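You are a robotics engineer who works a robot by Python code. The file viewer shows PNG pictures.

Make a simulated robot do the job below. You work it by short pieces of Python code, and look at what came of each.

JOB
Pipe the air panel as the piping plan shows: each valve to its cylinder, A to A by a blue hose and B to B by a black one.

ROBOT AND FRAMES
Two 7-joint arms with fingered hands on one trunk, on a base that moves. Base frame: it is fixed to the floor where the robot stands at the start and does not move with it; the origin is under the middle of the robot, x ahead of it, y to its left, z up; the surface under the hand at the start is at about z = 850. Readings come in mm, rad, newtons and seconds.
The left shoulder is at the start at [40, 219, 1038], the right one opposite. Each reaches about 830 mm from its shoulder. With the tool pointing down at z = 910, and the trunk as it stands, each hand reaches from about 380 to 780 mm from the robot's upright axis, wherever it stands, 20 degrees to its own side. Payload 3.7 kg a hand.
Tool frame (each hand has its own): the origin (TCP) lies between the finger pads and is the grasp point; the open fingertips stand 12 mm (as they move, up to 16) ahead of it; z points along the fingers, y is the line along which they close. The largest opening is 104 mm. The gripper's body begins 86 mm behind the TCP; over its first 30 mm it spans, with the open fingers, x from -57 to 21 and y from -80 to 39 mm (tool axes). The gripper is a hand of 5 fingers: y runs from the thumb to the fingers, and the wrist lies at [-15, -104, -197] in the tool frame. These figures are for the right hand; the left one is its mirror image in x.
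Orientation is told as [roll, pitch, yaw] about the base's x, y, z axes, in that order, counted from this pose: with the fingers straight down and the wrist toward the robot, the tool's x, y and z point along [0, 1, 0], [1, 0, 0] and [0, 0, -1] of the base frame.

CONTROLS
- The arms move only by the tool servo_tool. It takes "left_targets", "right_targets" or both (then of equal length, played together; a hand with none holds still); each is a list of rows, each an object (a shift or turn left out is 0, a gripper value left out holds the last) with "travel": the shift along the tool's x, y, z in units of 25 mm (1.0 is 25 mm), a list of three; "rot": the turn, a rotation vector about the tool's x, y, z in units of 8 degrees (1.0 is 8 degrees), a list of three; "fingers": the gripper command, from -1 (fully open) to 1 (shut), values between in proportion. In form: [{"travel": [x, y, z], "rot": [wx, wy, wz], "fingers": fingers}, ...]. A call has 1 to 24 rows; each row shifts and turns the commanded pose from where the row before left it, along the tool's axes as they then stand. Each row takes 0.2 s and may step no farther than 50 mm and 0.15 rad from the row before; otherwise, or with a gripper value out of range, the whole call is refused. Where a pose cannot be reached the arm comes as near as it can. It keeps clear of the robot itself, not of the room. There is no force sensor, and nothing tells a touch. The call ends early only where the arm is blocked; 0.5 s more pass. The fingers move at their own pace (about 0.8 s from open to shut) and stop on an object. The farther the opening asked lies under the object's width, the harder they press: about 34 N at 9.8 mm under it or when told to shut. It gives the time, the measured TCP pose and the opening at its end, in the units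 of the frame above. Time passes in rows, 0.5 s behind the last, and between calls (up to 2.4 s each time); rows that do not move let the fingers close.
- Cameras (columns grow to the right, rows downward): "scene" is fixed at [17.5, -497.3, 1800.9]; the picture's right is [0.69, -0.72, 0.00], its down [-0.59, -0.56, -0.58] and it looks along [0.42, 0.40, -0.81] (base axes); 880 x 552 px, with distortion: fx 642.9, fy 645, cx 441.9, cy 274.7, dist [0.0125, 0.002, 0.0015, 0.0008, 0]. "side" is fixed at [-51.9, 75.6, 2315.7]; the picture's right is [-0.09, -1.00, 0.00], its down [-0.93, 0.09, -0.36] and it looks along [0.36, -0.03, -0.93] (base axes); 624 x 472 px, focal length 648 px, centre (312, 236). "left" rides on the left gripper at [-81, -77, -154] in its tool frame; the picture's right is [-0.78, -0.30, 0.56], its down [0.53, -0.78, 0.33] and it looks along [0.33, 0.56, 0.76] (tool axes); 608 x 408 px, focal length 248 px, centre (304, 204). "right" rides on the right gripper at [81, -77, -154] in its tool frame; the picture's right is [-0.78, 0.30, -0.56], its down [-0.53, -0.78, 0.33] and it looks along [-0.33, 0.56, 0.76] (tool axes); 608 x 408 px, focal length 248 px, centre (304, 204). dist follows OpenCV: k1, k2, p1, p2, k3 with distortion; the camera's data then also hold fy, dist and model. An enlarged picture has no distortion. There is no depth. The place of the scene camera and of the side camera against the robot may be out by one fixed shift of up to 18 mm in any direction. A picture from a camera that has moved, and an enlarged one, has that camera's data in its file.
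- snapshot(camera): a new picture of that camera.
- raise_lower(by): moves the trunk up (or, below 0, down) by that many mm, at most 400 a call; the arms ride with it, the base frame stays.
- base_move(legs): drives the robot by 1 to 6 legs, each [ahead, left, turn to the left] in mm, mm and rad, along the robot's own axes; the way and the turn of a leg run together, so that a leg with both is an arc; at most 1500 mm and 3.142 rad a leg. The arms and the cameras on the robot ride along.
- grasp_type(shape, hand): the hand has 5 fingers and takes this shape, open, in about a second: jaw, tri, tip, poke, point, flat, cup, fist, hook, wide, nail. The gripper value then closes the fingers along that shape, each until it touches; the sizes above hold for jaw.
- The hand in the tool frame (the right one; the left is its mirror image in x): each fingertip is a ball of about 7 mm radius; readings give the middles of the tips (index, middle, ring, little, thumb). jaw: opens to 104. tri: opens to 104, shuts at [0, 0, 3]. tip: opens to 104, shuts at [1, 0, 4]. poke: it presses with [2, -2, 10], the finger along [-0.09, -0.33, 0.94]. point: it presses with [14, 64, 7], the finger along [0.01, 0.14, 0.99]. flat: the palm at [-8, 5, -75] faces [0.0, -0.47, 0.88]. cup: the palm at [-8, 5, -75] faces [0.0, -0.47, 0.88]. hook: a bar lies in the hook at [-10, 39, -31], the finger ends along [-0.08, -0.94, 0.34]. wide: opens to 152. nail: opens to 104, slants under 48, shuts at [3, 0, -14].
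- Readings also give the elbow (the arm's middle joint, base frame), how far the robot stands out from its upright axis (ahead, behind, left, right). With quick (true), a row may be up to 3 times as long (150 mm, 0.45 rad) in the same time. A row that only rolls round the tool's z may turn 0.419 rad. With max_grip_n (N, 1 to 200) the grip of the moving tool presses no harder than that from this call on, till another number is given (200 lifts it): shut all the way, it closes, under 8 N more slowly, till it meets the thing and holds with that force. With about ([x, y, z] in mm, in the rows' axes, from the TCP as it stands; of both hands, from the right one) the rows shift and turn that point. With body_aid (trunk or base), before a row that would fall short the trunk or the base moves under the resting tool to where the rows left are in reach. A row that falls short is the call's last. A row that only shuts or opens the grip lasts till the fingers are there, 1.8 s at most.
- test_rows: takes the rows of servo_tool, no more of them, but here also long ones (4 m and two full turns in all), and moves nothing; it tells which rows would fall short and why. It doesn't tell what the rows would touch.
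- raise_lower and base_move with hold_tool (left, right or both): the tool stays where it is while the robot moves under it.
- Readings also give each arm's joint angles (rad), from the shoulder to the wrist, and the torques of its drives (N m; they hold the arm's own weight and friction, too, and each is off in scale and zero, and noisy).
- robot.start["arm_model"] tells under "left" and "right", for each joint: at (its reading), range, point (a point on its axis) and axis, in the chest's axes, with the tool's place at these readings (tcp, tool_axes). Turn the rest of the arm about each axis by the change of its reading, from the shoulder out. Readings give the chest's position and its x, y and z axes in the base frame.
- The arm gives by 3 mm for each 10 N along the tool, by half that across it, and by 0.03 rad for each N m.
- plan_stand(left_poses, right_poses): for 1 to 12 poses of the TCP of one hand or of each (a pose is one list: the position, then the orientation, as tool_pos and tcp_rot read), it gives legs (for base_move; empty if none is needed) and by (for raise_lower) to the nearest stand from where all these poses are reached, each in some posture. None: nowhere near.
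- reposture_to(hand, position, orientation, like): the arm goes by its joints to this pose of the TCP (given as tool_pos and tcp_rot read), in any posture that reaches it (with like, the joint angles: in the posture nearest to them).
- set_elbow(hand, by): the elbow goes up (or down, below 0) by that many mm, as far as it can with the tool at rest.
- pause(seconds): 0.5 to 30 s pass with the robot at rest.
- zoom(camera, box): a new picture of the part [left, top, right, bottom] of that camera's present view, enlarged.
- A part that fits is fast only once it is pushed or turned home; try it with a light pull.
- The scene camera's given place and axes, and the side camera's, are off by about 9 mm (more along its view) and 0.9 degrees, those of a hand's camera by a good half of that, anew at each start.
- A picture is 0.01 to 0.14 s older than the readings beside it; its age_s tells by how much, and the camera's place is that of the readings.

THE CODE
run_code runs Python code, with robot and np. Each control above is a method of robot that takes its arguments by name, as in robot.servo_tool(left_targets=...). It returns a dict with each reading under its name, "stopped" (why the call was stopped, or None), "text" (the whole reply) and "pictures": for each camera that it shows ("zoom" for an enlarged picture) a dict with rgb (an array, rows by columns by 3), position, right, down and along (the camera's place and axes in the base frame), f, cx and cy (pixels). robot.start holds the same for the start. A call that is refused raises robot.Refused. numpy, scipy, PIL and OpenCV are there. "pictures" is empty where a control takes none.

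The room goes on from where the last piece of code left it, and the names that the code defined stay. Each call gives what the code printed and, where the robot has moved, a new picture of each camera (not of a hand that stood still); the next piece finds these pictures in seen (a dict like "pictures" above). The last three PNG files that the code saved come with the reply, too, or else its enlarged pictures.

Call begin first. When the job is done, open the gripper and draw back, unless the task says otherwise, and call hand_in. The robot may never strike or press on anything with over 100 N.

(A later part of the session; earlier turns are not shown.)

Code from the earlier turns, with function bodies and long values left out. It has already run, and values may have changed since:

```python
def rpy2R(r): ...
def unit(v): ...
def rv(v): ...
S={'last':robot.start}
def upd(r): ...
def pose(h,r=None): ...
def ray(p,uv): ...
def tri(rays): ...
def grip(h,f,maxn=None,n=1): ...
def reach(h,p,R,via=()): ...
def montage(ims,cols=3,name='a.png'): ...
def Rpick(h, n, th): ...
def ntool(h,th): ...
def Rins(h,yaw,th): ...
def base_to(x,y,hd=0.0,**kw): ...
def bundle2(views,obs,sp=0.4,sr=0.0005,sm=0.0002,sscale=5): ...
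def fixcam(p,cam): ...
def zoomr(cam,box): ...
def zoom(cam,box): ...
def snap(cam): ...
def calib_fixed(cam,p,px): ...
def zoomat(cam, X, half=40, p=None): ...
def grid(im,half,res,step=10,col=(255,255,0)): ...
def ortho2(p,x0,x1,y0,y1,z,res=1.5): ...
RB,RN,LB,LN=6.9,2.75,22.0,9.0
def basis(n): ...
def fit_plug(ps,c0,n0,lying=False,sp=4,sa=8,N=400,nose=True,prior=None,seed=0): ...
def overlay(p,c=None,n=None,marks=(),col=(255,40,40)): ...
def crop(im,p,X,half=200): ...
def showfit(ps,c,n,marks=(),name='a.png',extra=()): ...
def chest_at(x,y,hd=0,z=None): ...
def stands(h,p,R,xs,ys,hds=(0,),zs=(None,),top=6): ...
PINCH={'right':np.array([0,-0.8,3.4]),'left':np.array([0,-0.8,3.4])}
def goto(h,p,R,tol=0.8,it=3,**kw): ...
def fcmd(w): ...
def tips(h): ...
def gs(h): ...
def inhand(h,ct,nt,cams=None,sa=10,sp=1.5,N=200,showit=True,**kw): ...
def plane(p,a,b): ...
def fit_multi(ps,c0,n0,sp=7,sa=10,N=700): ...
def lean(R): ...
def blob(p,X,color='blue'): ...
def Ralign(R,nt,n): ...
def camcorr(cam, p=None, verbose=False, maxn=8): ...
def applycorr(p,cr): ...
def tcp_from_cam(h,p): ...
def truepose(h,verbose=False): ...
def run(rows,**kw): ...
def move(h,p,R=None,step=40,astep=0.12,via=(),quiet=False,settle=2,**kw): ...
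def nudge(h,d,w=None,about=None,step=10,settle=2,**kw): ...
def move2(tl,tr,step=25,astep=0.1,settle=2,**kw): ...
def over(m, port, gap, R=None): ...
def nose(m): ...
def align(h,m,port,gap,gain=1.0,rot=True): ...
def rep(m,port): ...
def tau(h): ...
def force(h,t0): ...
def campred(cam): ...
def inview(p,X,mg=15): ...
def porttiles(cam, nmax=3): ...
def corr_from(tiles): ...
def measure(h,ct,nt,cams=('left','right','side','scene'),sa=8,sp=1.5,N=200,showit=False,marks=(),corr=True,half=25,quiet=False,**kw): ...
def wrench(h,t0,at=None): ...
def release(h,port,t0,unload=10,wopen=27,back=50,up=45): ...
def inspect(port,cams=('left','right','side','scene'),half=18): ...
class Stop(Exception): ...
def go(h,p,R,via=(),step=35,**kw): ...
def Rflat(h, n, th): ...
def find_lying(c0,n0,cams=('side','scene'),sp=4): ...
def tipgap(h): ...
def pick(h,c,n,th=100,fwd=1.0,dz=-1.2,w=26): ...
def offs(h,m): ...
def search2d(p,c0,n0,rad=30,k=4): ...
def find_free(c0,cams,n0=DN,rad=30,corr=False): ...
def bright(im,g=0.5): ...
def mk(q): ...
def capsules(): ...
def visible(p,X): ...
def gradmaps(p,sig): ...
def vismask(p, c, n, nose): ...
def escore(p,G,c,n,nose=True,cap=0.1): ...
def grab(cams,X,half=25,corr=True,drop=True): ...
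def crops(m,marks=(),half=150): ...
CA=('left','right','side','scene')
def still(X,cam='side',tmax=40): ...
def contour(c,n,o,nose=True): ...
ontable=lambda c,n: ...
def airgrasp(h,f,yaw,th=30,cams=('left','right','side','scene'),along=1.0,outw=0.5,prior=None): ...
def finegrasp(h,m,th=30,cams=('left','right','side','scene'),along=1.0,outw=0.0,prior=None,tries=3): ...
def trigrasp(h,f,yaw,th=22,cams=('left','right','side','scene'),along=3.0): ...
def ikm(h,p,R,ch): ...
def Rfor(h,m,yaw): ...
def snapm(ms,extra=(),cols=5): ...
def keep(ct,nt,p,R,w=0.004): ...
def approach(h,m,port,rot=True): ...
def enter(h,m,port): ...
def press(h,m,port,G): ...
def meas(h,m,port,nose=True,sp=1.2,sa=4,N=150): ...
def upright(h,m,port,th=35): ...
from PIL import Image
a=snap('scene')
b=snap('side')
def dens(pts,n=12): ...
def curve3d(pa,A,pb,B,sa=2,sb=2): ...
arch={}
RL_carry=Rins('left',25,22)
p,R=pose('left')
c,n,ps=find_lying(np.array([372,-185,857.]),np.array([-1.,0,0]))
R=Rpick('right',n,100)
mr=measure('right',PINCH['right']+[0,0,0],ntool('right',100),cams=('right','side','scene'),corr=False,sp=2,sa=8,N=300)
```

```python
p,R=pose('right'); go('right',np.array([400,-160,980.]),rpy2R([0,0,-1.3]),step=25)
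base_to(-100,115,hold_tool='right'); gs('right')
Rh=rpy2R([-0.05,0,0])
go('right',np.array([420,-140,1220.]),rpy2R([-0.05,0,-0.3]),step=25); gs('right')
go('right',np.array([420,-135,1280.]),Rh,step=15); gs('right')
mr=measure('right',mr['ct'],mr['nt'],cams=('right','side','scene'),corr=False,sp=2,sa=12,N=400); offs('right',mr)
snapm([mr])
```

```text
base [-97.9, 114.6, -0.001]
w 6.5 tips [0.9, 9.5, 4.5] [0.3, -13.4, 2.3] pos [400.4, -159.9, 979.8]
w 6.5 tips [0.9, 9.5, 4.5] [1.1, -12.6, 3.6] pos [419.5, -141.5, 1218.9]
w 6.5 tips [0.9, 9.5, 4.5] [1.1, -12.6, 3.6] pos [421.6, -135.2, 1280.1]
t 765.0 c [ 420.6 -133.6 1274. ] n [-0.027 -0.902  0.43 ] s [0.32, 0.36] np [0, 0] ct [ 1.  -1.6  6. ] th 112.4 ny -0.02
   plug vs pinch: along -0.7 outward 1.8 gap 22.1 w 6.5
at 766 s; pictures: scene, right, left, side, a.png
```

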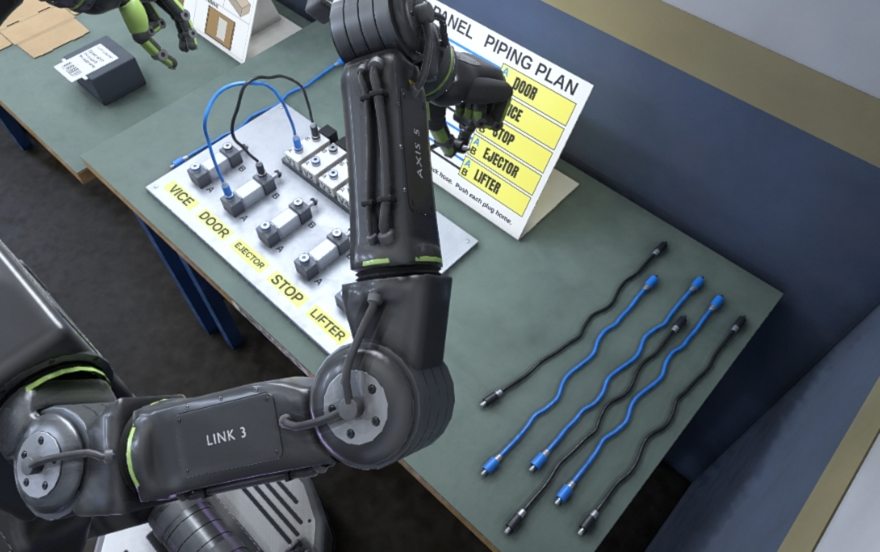

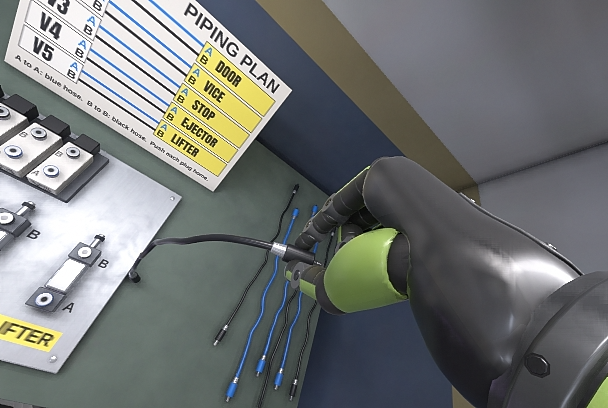

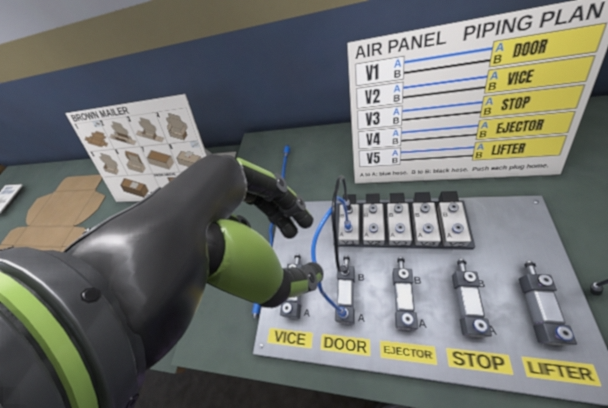

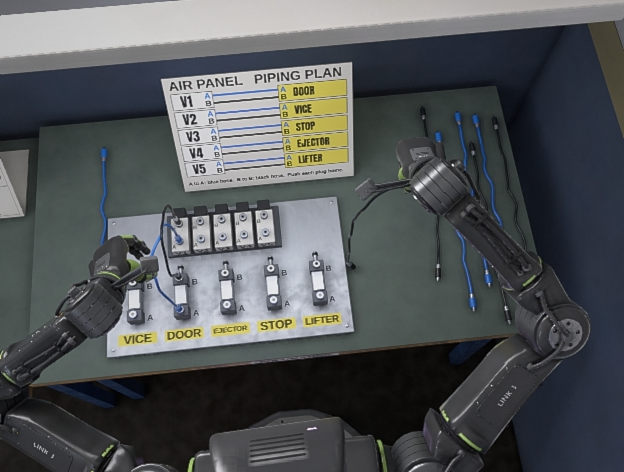

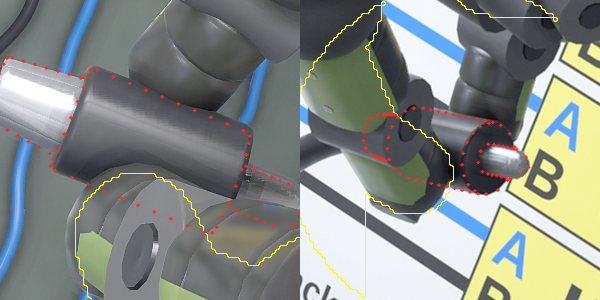

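```python
go('left',np.array([390,40,990.]),RL_carry,via=[(np.array([370,130,1190.]),RL_carry)])
grip('left',fcmd(32),maxn=30)
ps=[snap('left'),snap('side'),snap('right')]
X0=np.array([415,-55,880.])
ims=[zoomat(cn,X0,70)['rgb'] for cn in('left','side','right')]
upd(robot.pause(seconds=0.5))
ims+=[zoomat(cn,X0,70)['rgb'] for cn in('left','side','right')]
montage(ims,3); gs('right')
```

```text
w 6.4 tips [0.9, 9.5, 4.5] [1.2, -13.2, 2.9] pos [421.7, -135.6, 1279.8]
at 779 s; pictures: scene, left, side, a.png
```

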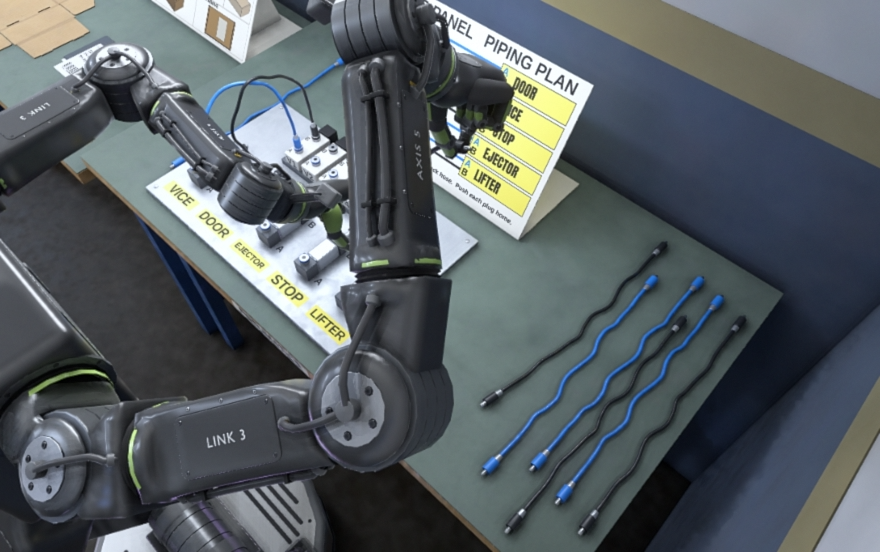

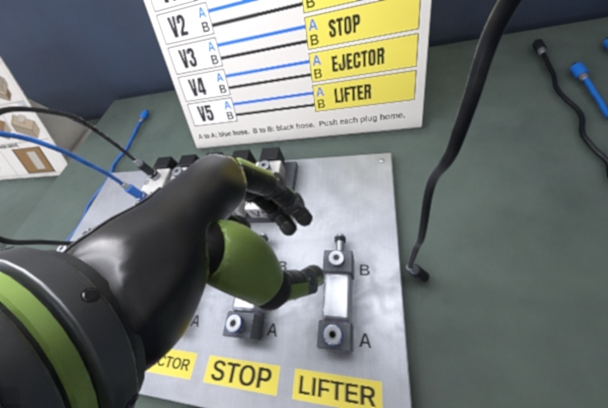

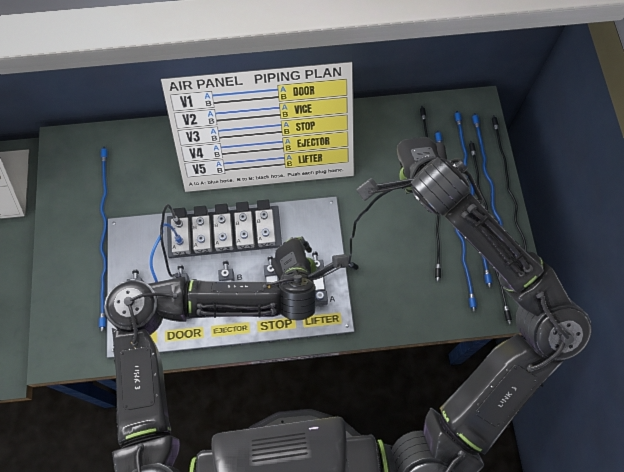

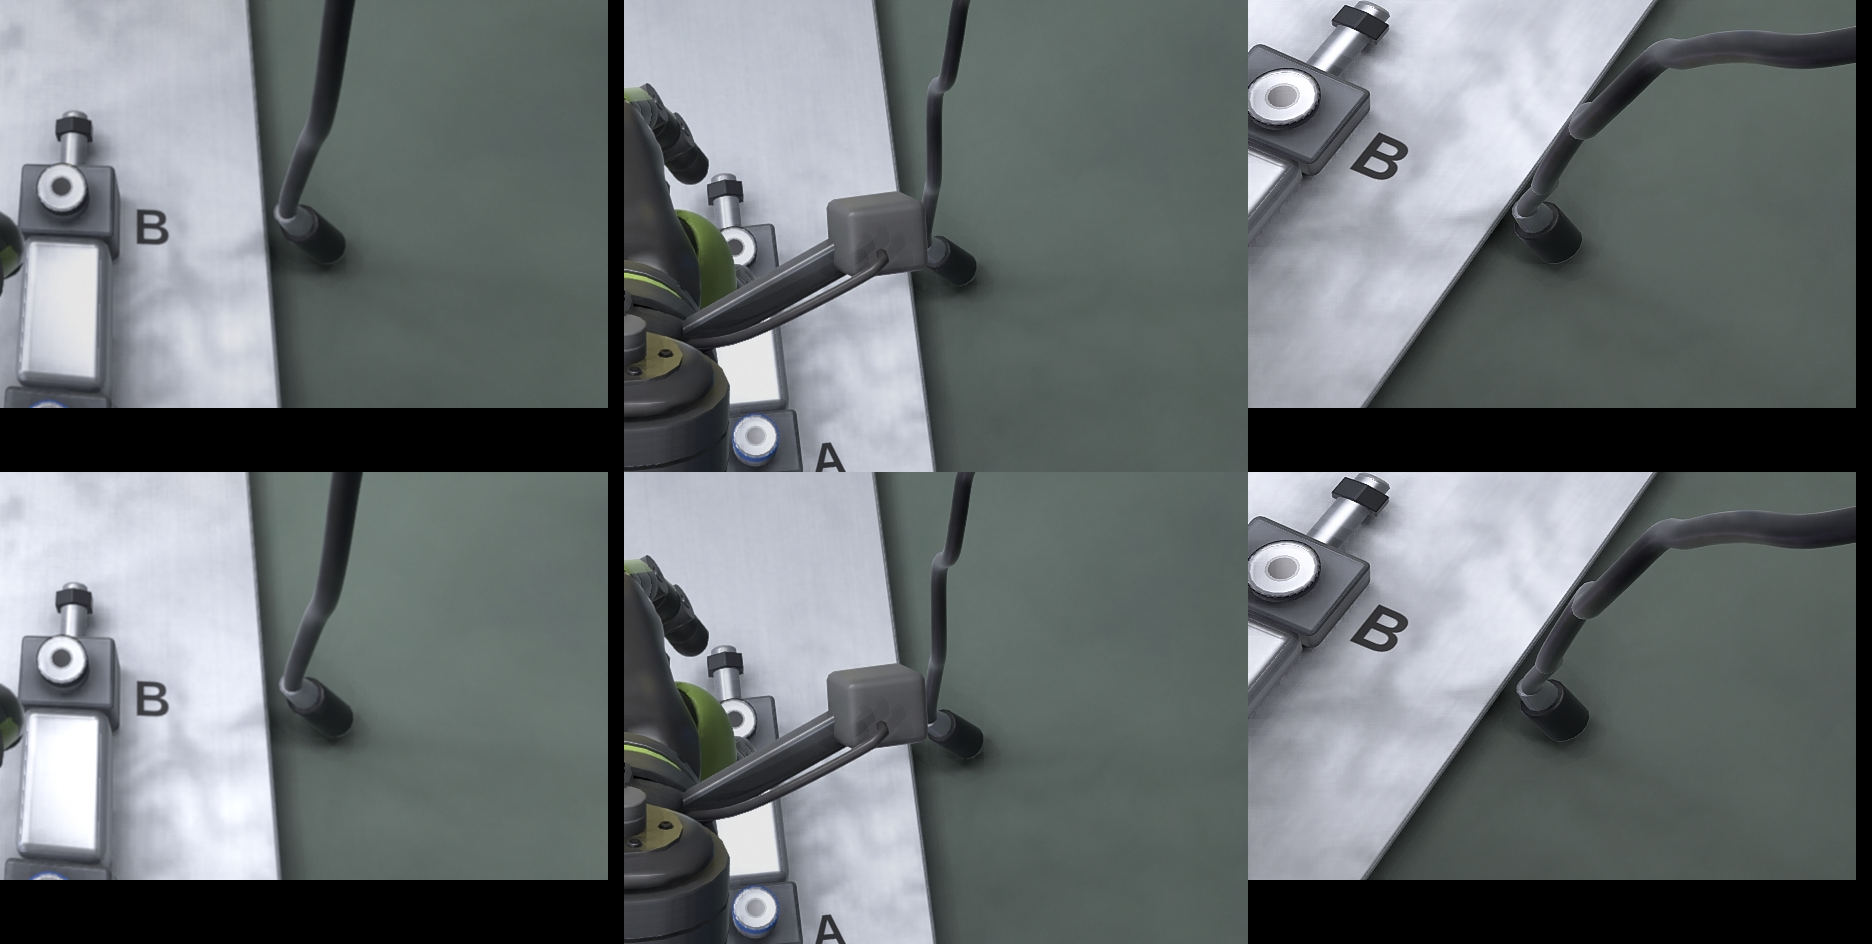

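```python
f=find_free(np.array([405,-60,868.]),('left','right','side'),n0=unit(np.array([-0.2,-0.4,-1])),rad=25)
print('nose z',(f['c']+f['n']*(LB/2+LN))[2])
nudge('right',np.array([0,0,10.]),step=4); nudge('right',np.array([10,-55,0.]),step=4)
upd(robot.pause(seconds=2))
X0=np.array([420,-110,880.])
ims=[zoomat(cn,X0,70)['rgb'] for cn in('left','side','right')]
upd(robot.pause(seconds=0.5))
ims+=[zoomat(cn,X0,70)['rgb'] for cn in('left','side','right')]
montage(ims,3); gs('right')
```

```text
free plug [406.6 -68.4 867.4] [-0.088 -0.588 -0.804] 0.35
nose z 851.3255237531018
w 6.4 tips [0.9, 9.5, 4.5] [-0.4, -13.4, 3.2] pos [430.5, -188.9, 1291.3]
at 796 s; pictures: scene, right, side, a.png
```

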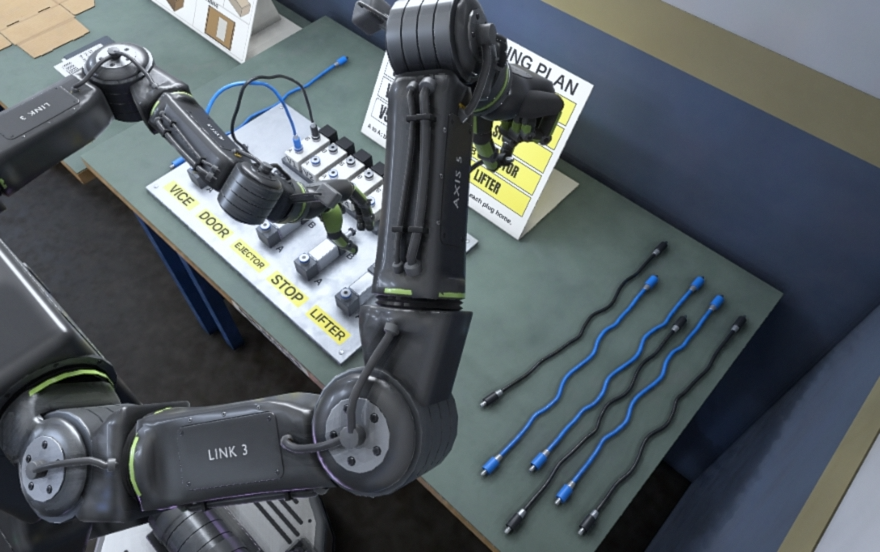

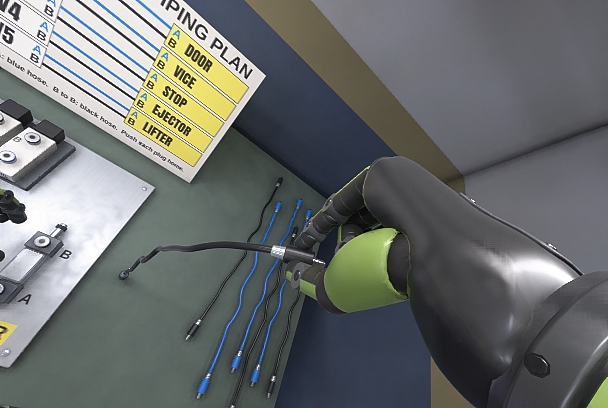

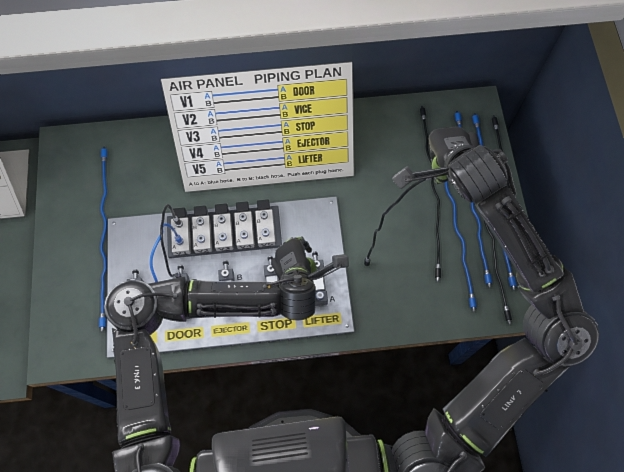

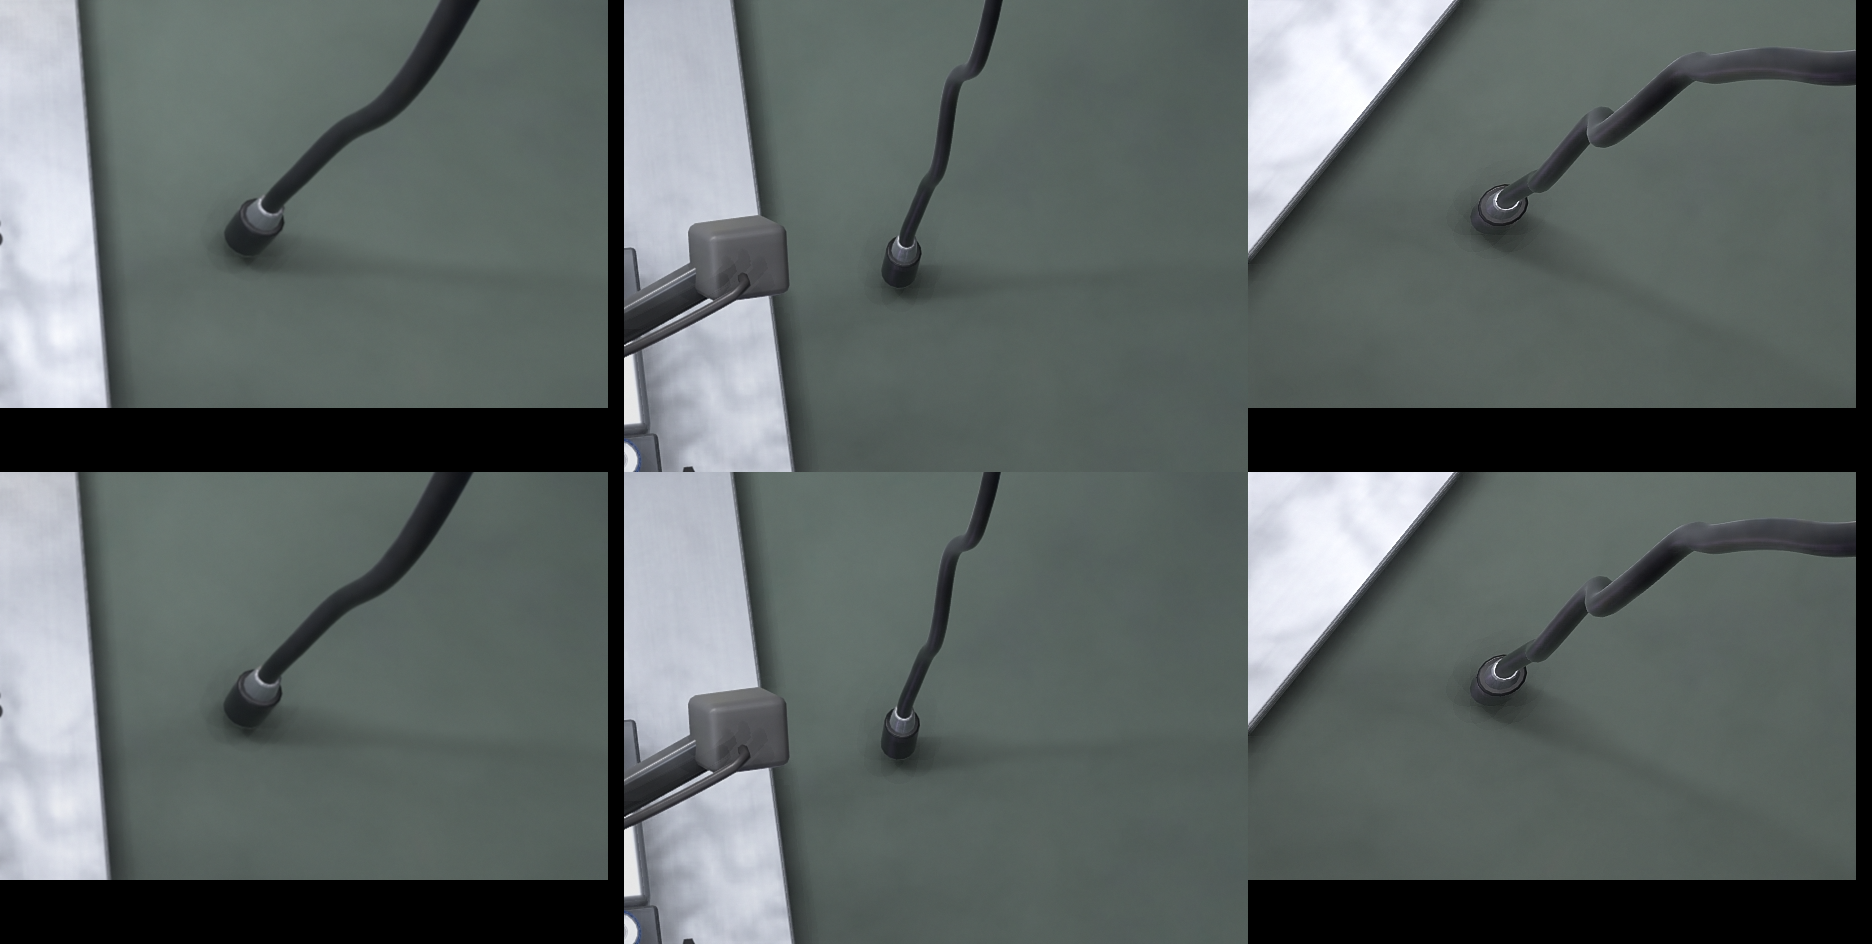

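```python
go('left',np.array([385,-62,925.]),RL_carry,via=[(np.array([390,-50,985.]),RL_carry)])
still(np.array([412,-98,870.]),'left')
f=find_free(np.array([412,-98,870.]),CA,rad=20)
print('nose z',(f['c']+f['n']*(LB/2+LN))[2]); snapm([f])
```

```text
131 21 16 18 11 8 t 824.0
free plug [418.8 -95.9 868.5] [-0.282  0.022 -0.959] 0.30
nose z 849.2804955957034
at 824 s; pictures: scene, left, side, a.png
```

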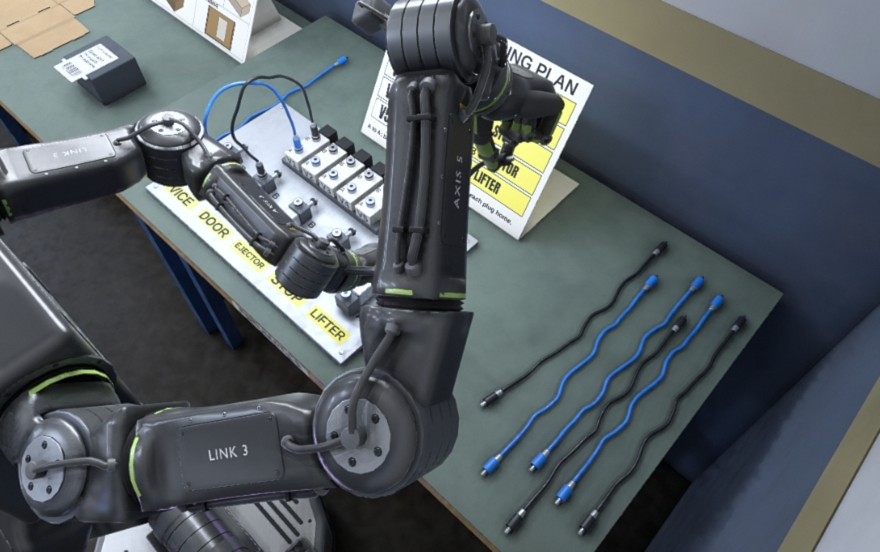

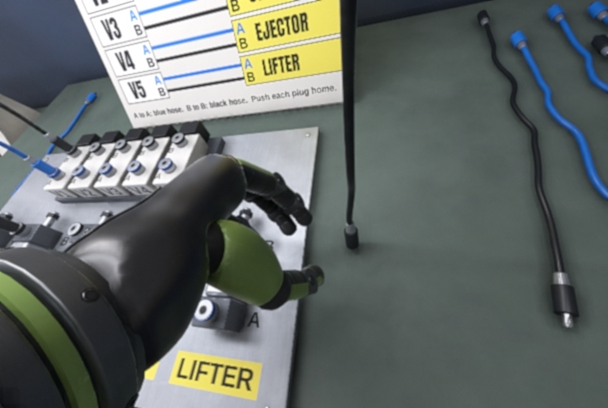

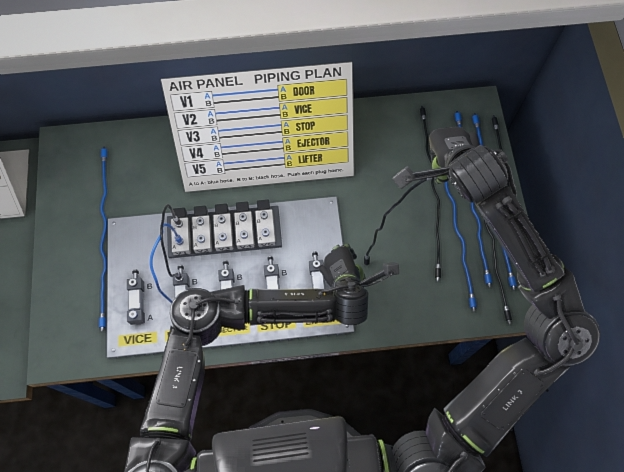

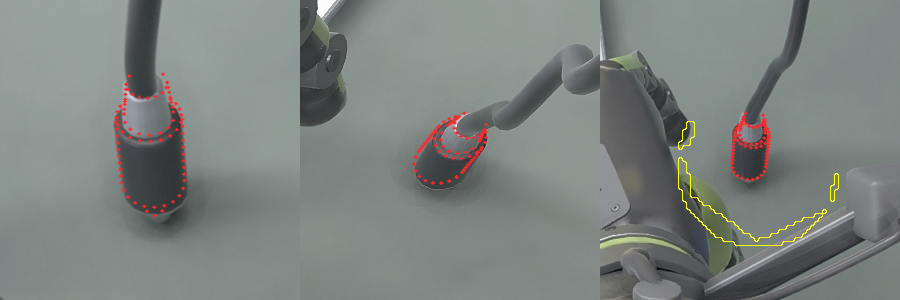

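```python
print(S['last']['left_elbow'])
ml=trigrasp('left',f,yaw=25); snapm([ml])
```

```text
[248.3, 268.6, 1124.8]
t 826.1 c [419.6 -96.4 868.5] n [-0.298 -0.005 -0.955] s [0.44, 0.16] np [0, 0] ct [ 1.3 -0.9  7.6] th 24.9 ny -0.15
t 833.1 c [423.8 -94.7 869.7] n [ 0.075  0.013 -0.997] s [0.26, 0.19] np [0, 0] ct [0.5 3.4 6. ] th 16.7 ny 0.19
[[-8.9, 8.1, 4.2], [7.8, 9.1, 4.0], [0.7, -10.4, 3.1]] 4.9
at 834 s; pictures: scene, left, side, a.png
```

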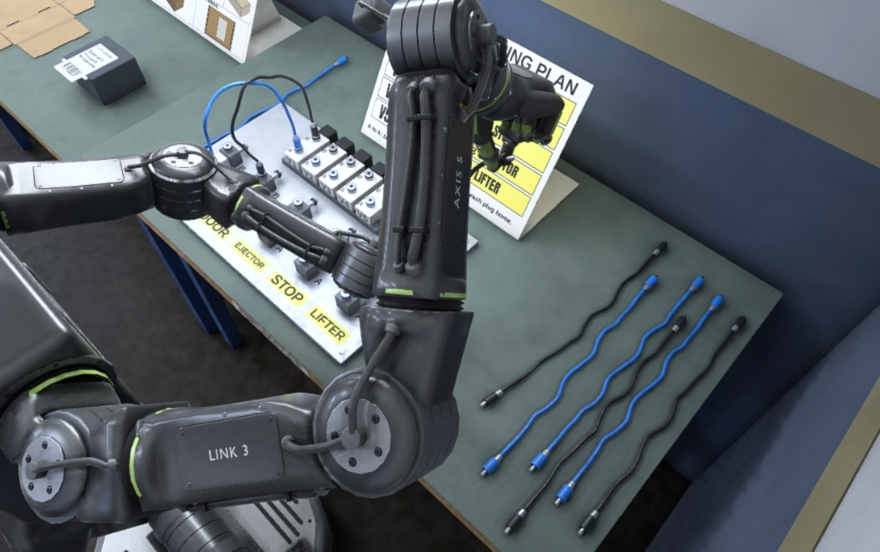

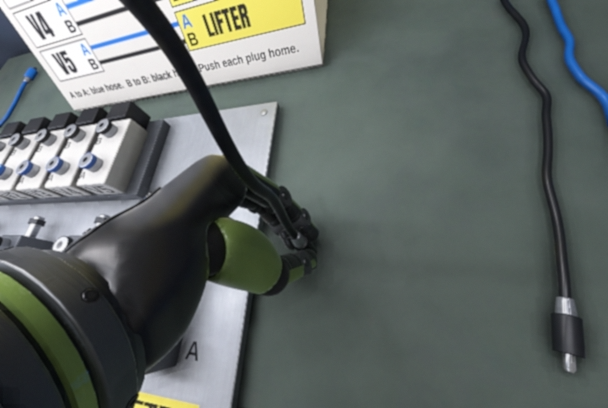

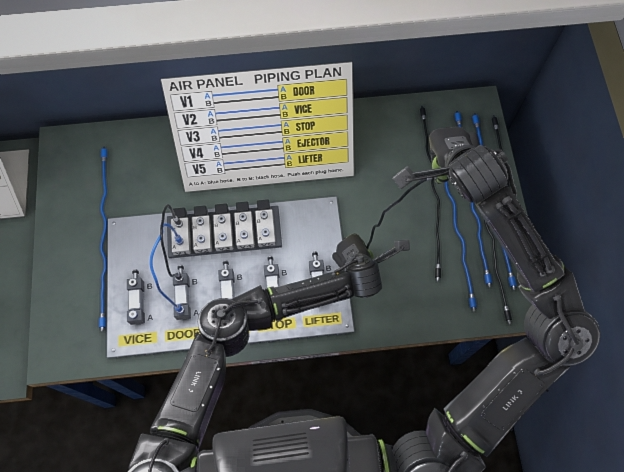

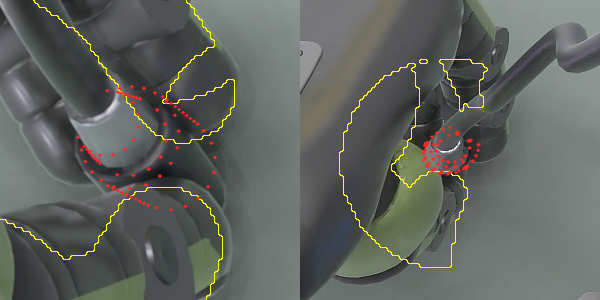

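```python
RL=Rins('left',0,15)
move2((np.array([420,-60,930.]),Rins('left',15,18)),(np.array([425,-215,1310.]),Rins('right',0,5)),step=20)
move2((np.array([420,50,990.]),RL),(np.array([422,-215,1240.]),Rins('right',0,25)),step=20)
move2((np.array([420,50,990.]),RL),(np.array([420,-235,1100.]),Rins('right',0,45)),step=20)
move2((np.array([420,50,990.]),RL),(np.array([420,-150,1000.]),Rins('right',0,52)),step=20)
gs('right');gs('left'); print(S['last']['right_elbow'],S['last']['left_elbow'])
mr=measure('right',mr['ct'],ntool('right',100),cams=CA,corr=False,sp=2,sa=20,N=500); offs('right',mr)
ml=measure('left',np.array([0.5,1,6.]),ntool('left',14),cams=CA,corr=False,sp=2,sa=8,N=400)
snapm([mr,ml],cols=4)
```

```text
move2 err [0.  0.3 1.5] [ 1.9  1.3 -0.6]
move2 err [-0.7  2.7 -1.1] [-2.4 -0.6  0.9]
move2 err [ 0.4 -3.1  0.4] [ 2.   0.  -1.1]
move2 err [ 1.  -0.2  0.7] [0.  0.3 1.2]
w 6.3 tips [0.9, 9.5, 4.5] [-0.4, -13.4, 3.2] pos [420.0, -150.3, 998.8]
w 3.6 tips [-8.9, 8.1, 4.2] [0.6, -9.4, 2.8] pos [419.0, 50.2, 989.3]
[37.3, -407.6, 1165.0] [249.0, 406.2, 1172.4]
t 842.4 c [ 418.6 -145.   994.8] n [ 0.079 -0.936 -0.343] s [0.41, 0.38, 0.35] np [0, 0] ct [-0.2 -0.8  6.1] th 122.0 ny 0.08
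   plug vs pinch: along -0.7 outward 2.1 gap 23.0 w 6.3
t 842.4 c [419.9  49.6 983.7] n [-0.156 -0.017 -0.988] s [0.36, 0.36, 0.2, 0.37] np [0, 0] ct [0.8 0.5 5.5] th 14.0 ny -0.16
at 842 s; pictures: scene, right, left, side, a.png
```

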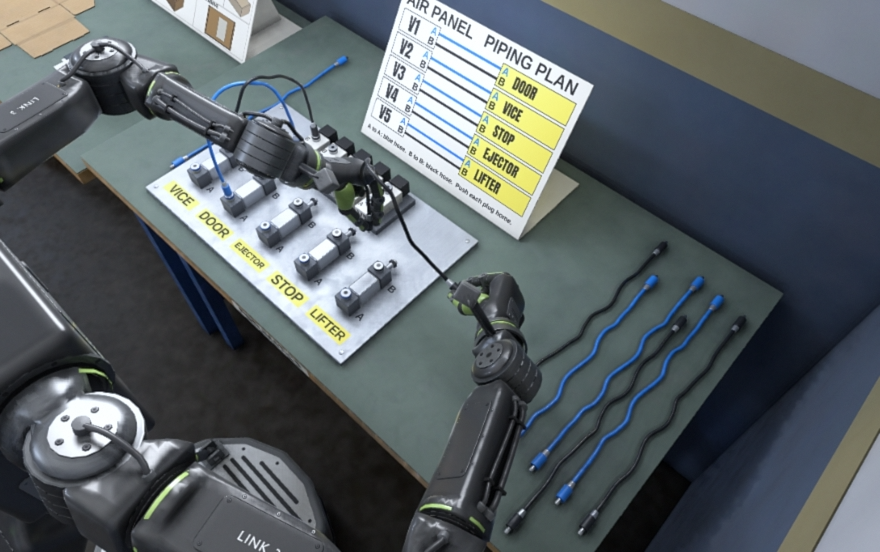

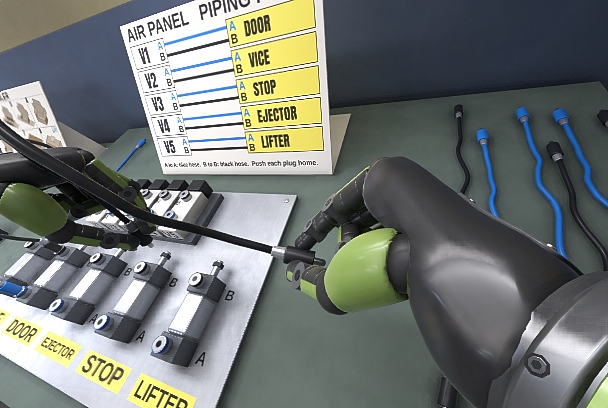

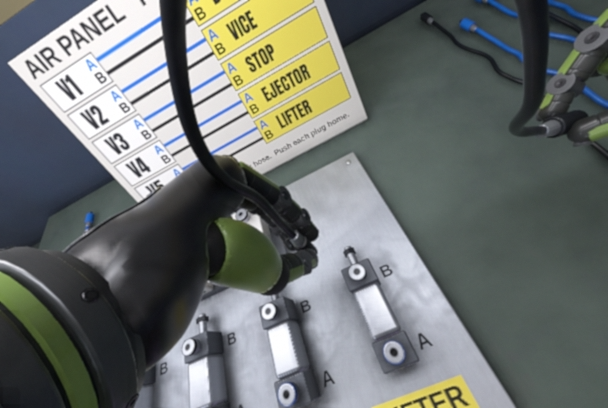

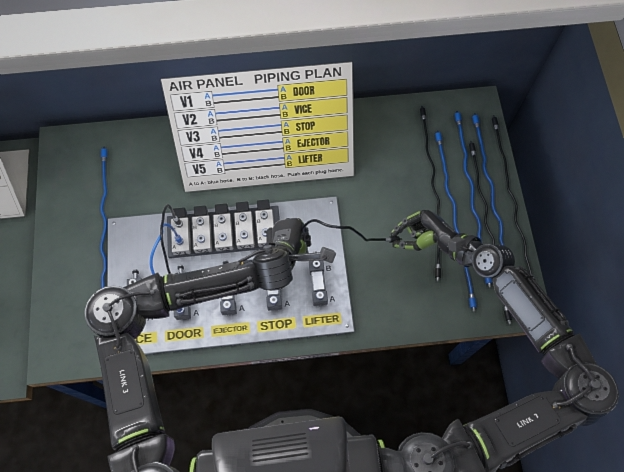

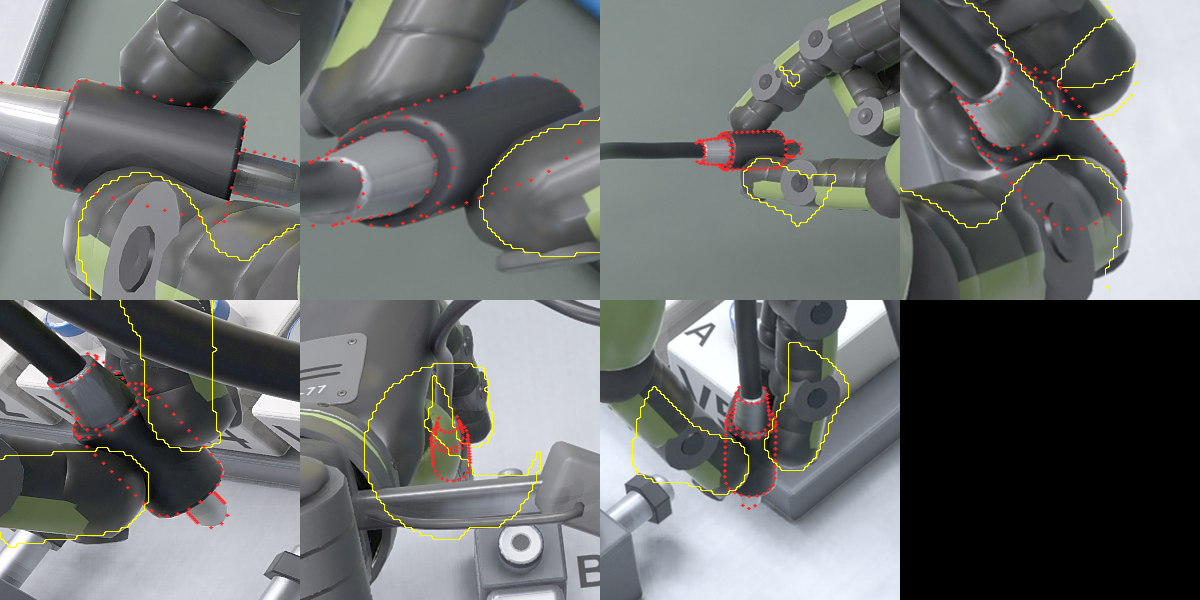

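```python
def track(h,m,sa=12):
    m2=measure(h,m['ct'],m['nt'],cams=CA,corr=False,sp=1.5,sa=sa,N=350); offs(h,m2); return m2
grip('right',1,maxn=8)
for k in range(3):
    upd(robot.pause(seconds=2)); mr=track('right',mr,18)
snapm([mr])
```

```text
t 845.2 c [ 418.6 -144.7  995.4] n [ 0.04  -0.892 -0.451] s [0.44, 0.41, 0.34] np [0, 0] ct [ 0.4 -1.   6. ] th 115.3 ny 0.04
   plug vs pinch: along -0.6 outward 2.0 gap 24.3 w 9.1
t 847.2 c [ 418.2 -144.7  995. ] n [ 0.079 -0.87  -0.486] s [0.41, 0.4, 0.32] np [0, 0] ct [ 0.  -1.4  6.3] th 112.9 ny 0.08
   plug vs pinch: along -0.3 outward 2.4 gap 24.3 w 7.1
t 852.7 c [ 418.6 -144.7  995. ] n [ 0.054 -0.821 -0.568] s [0.38, 0.42, 0.29] np [0, 0] ct [ 0.  -1.1  6.2] th 107.5 ny 0.05
   plug vs pinch: along -0.1 outward 2.4 gap 24.3 w 7.8
at 854 s; pictures: scene, side, a.png
```

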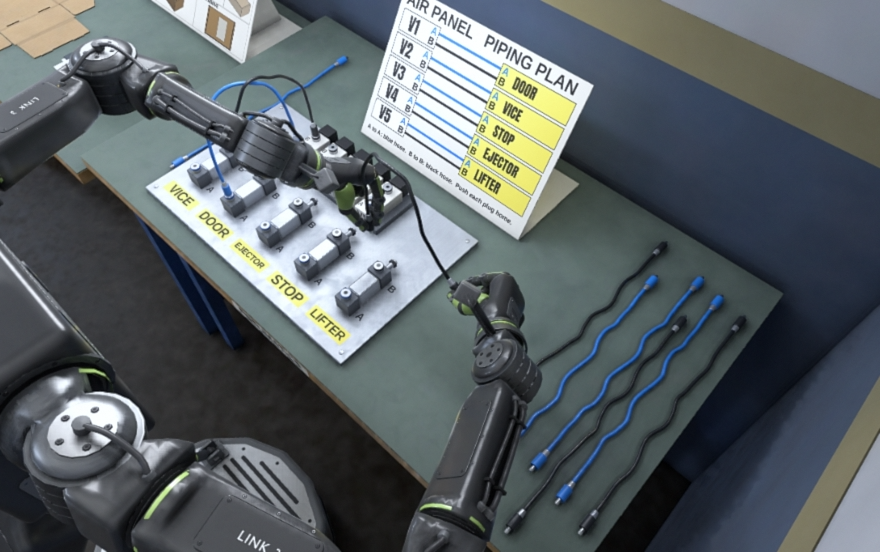

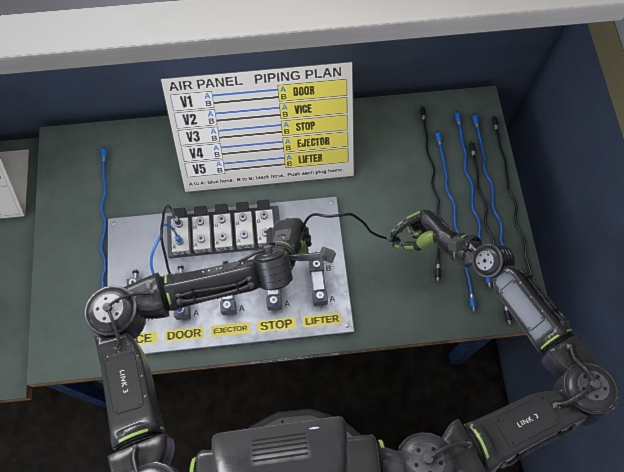

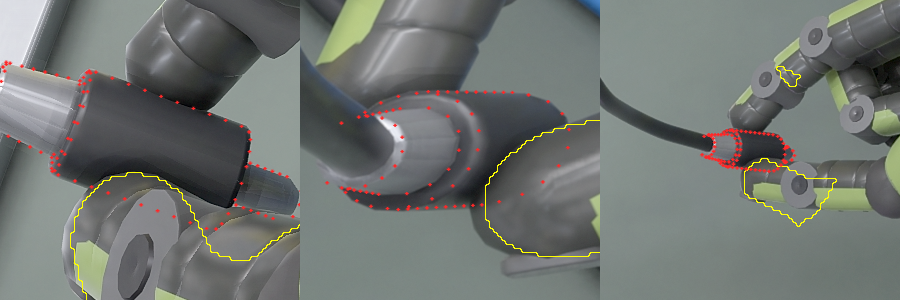

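```python
grip('right',1,maxn=5)
go('right',np.array([420,-135,1000.]),Rins('right',0,40),step=10)
for k in range(3):
    upd(robot.pause(seconds=3)); mr=track('right',mr,18)
snapm([mr])
```

```text
t 861.7 c [ 419.4 -129.2  993.9] n [-0.096 -0.442 -0.892] s [0.19, 0.2, 0.24] np [0, 0] ct [-0.  -1.2  7.2] th 66.5 ny -0.09
   plug vs pinch: along 3.2 outward 3.6 gap 12.7 w 4.2
t 864.7 c [ 419.4 -129.2  994.4] n [-0.113 -0.439 -0.891] s [0.2, 0.2, 0.23] np [0, 0] ct [ 0.4 -1.2  6.9] th 66.4 ny -0.11
   plug vs pinch: along 2.7 outward 3.5 gap 12.7 w 4.2
t 867.7 c [ 419.4 -129.2  994. ] n [-0.099 -0.439 -0.893] s [0.2, 0.2, 0.24] np [0, 0] ct [ 0.1 -1.2  7.2] th 66.3 ny -0.09
   plug vs pinch: along 3.1 outward 3.6 gap 12.7 w 4.2
at 868 s; pictures: scene, right, side, a.png
```

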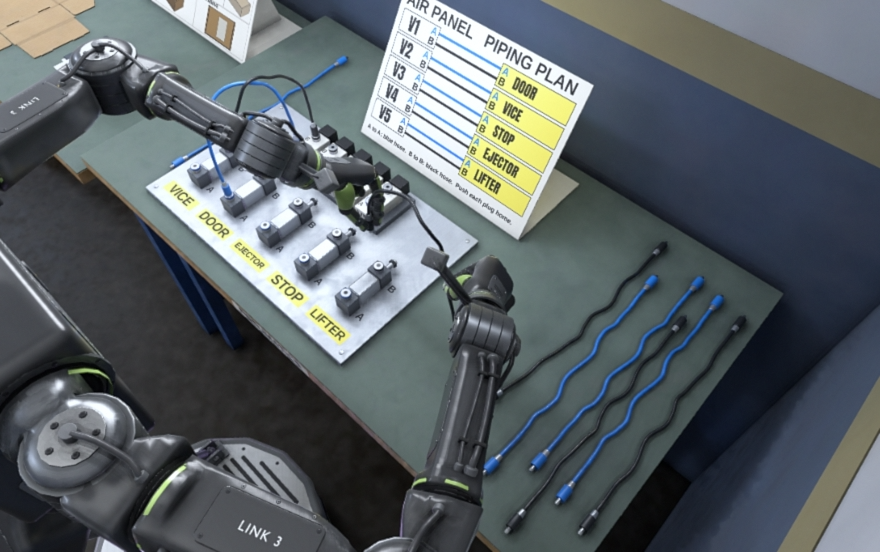

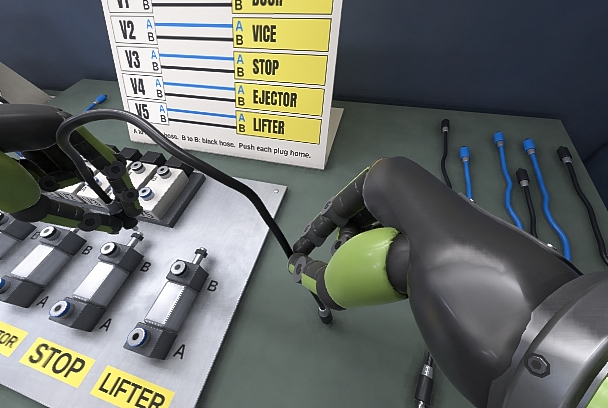

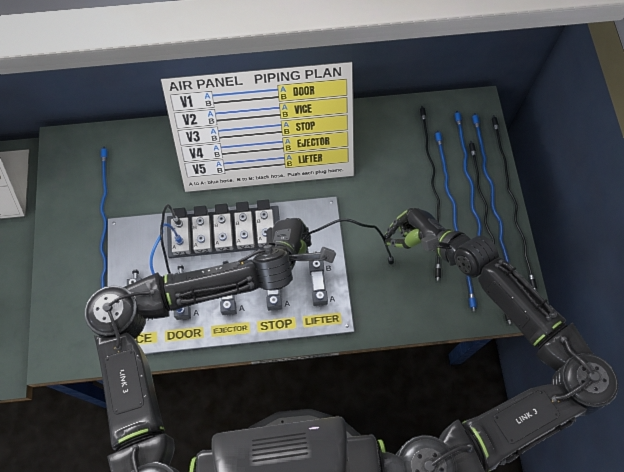

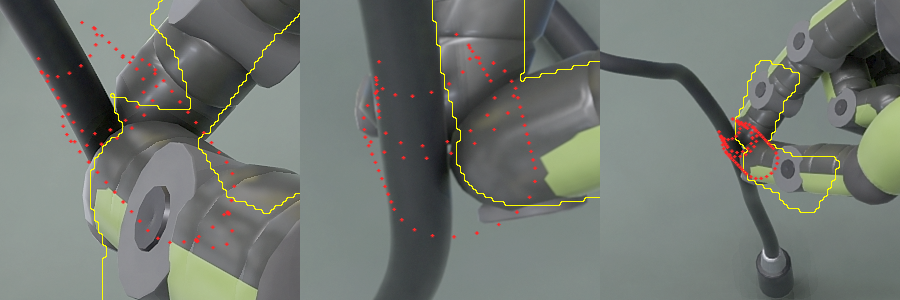

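```python
p,R=pose('right'); go('right',p+[0,-90,10],R,step=10)
upd(robot.grasp_type(shape='tri',hand='right')); grip('right',fcmd(32),maxn=30)
upd(robot.pause(seconds=2))
X0=np.array([420,-150,930.])
ims=[zoomat(cn,X0,110)['rgb'] for cn in('left','side','right')]
upd(robot.pause(seconds=0.5))
ims+=[zoomat(cn,X0,110)['rgb'] for cn in('left','side','right')]
montage(ims,3); gs('left')
```

```text
w 3.4 tips [-9.4, 7.0, 4.9] [0.5, -9.9, 2.4] pos [419.1, 49.9, 988.9]
at 876 s; pictures: scene, right, side, a.png
```

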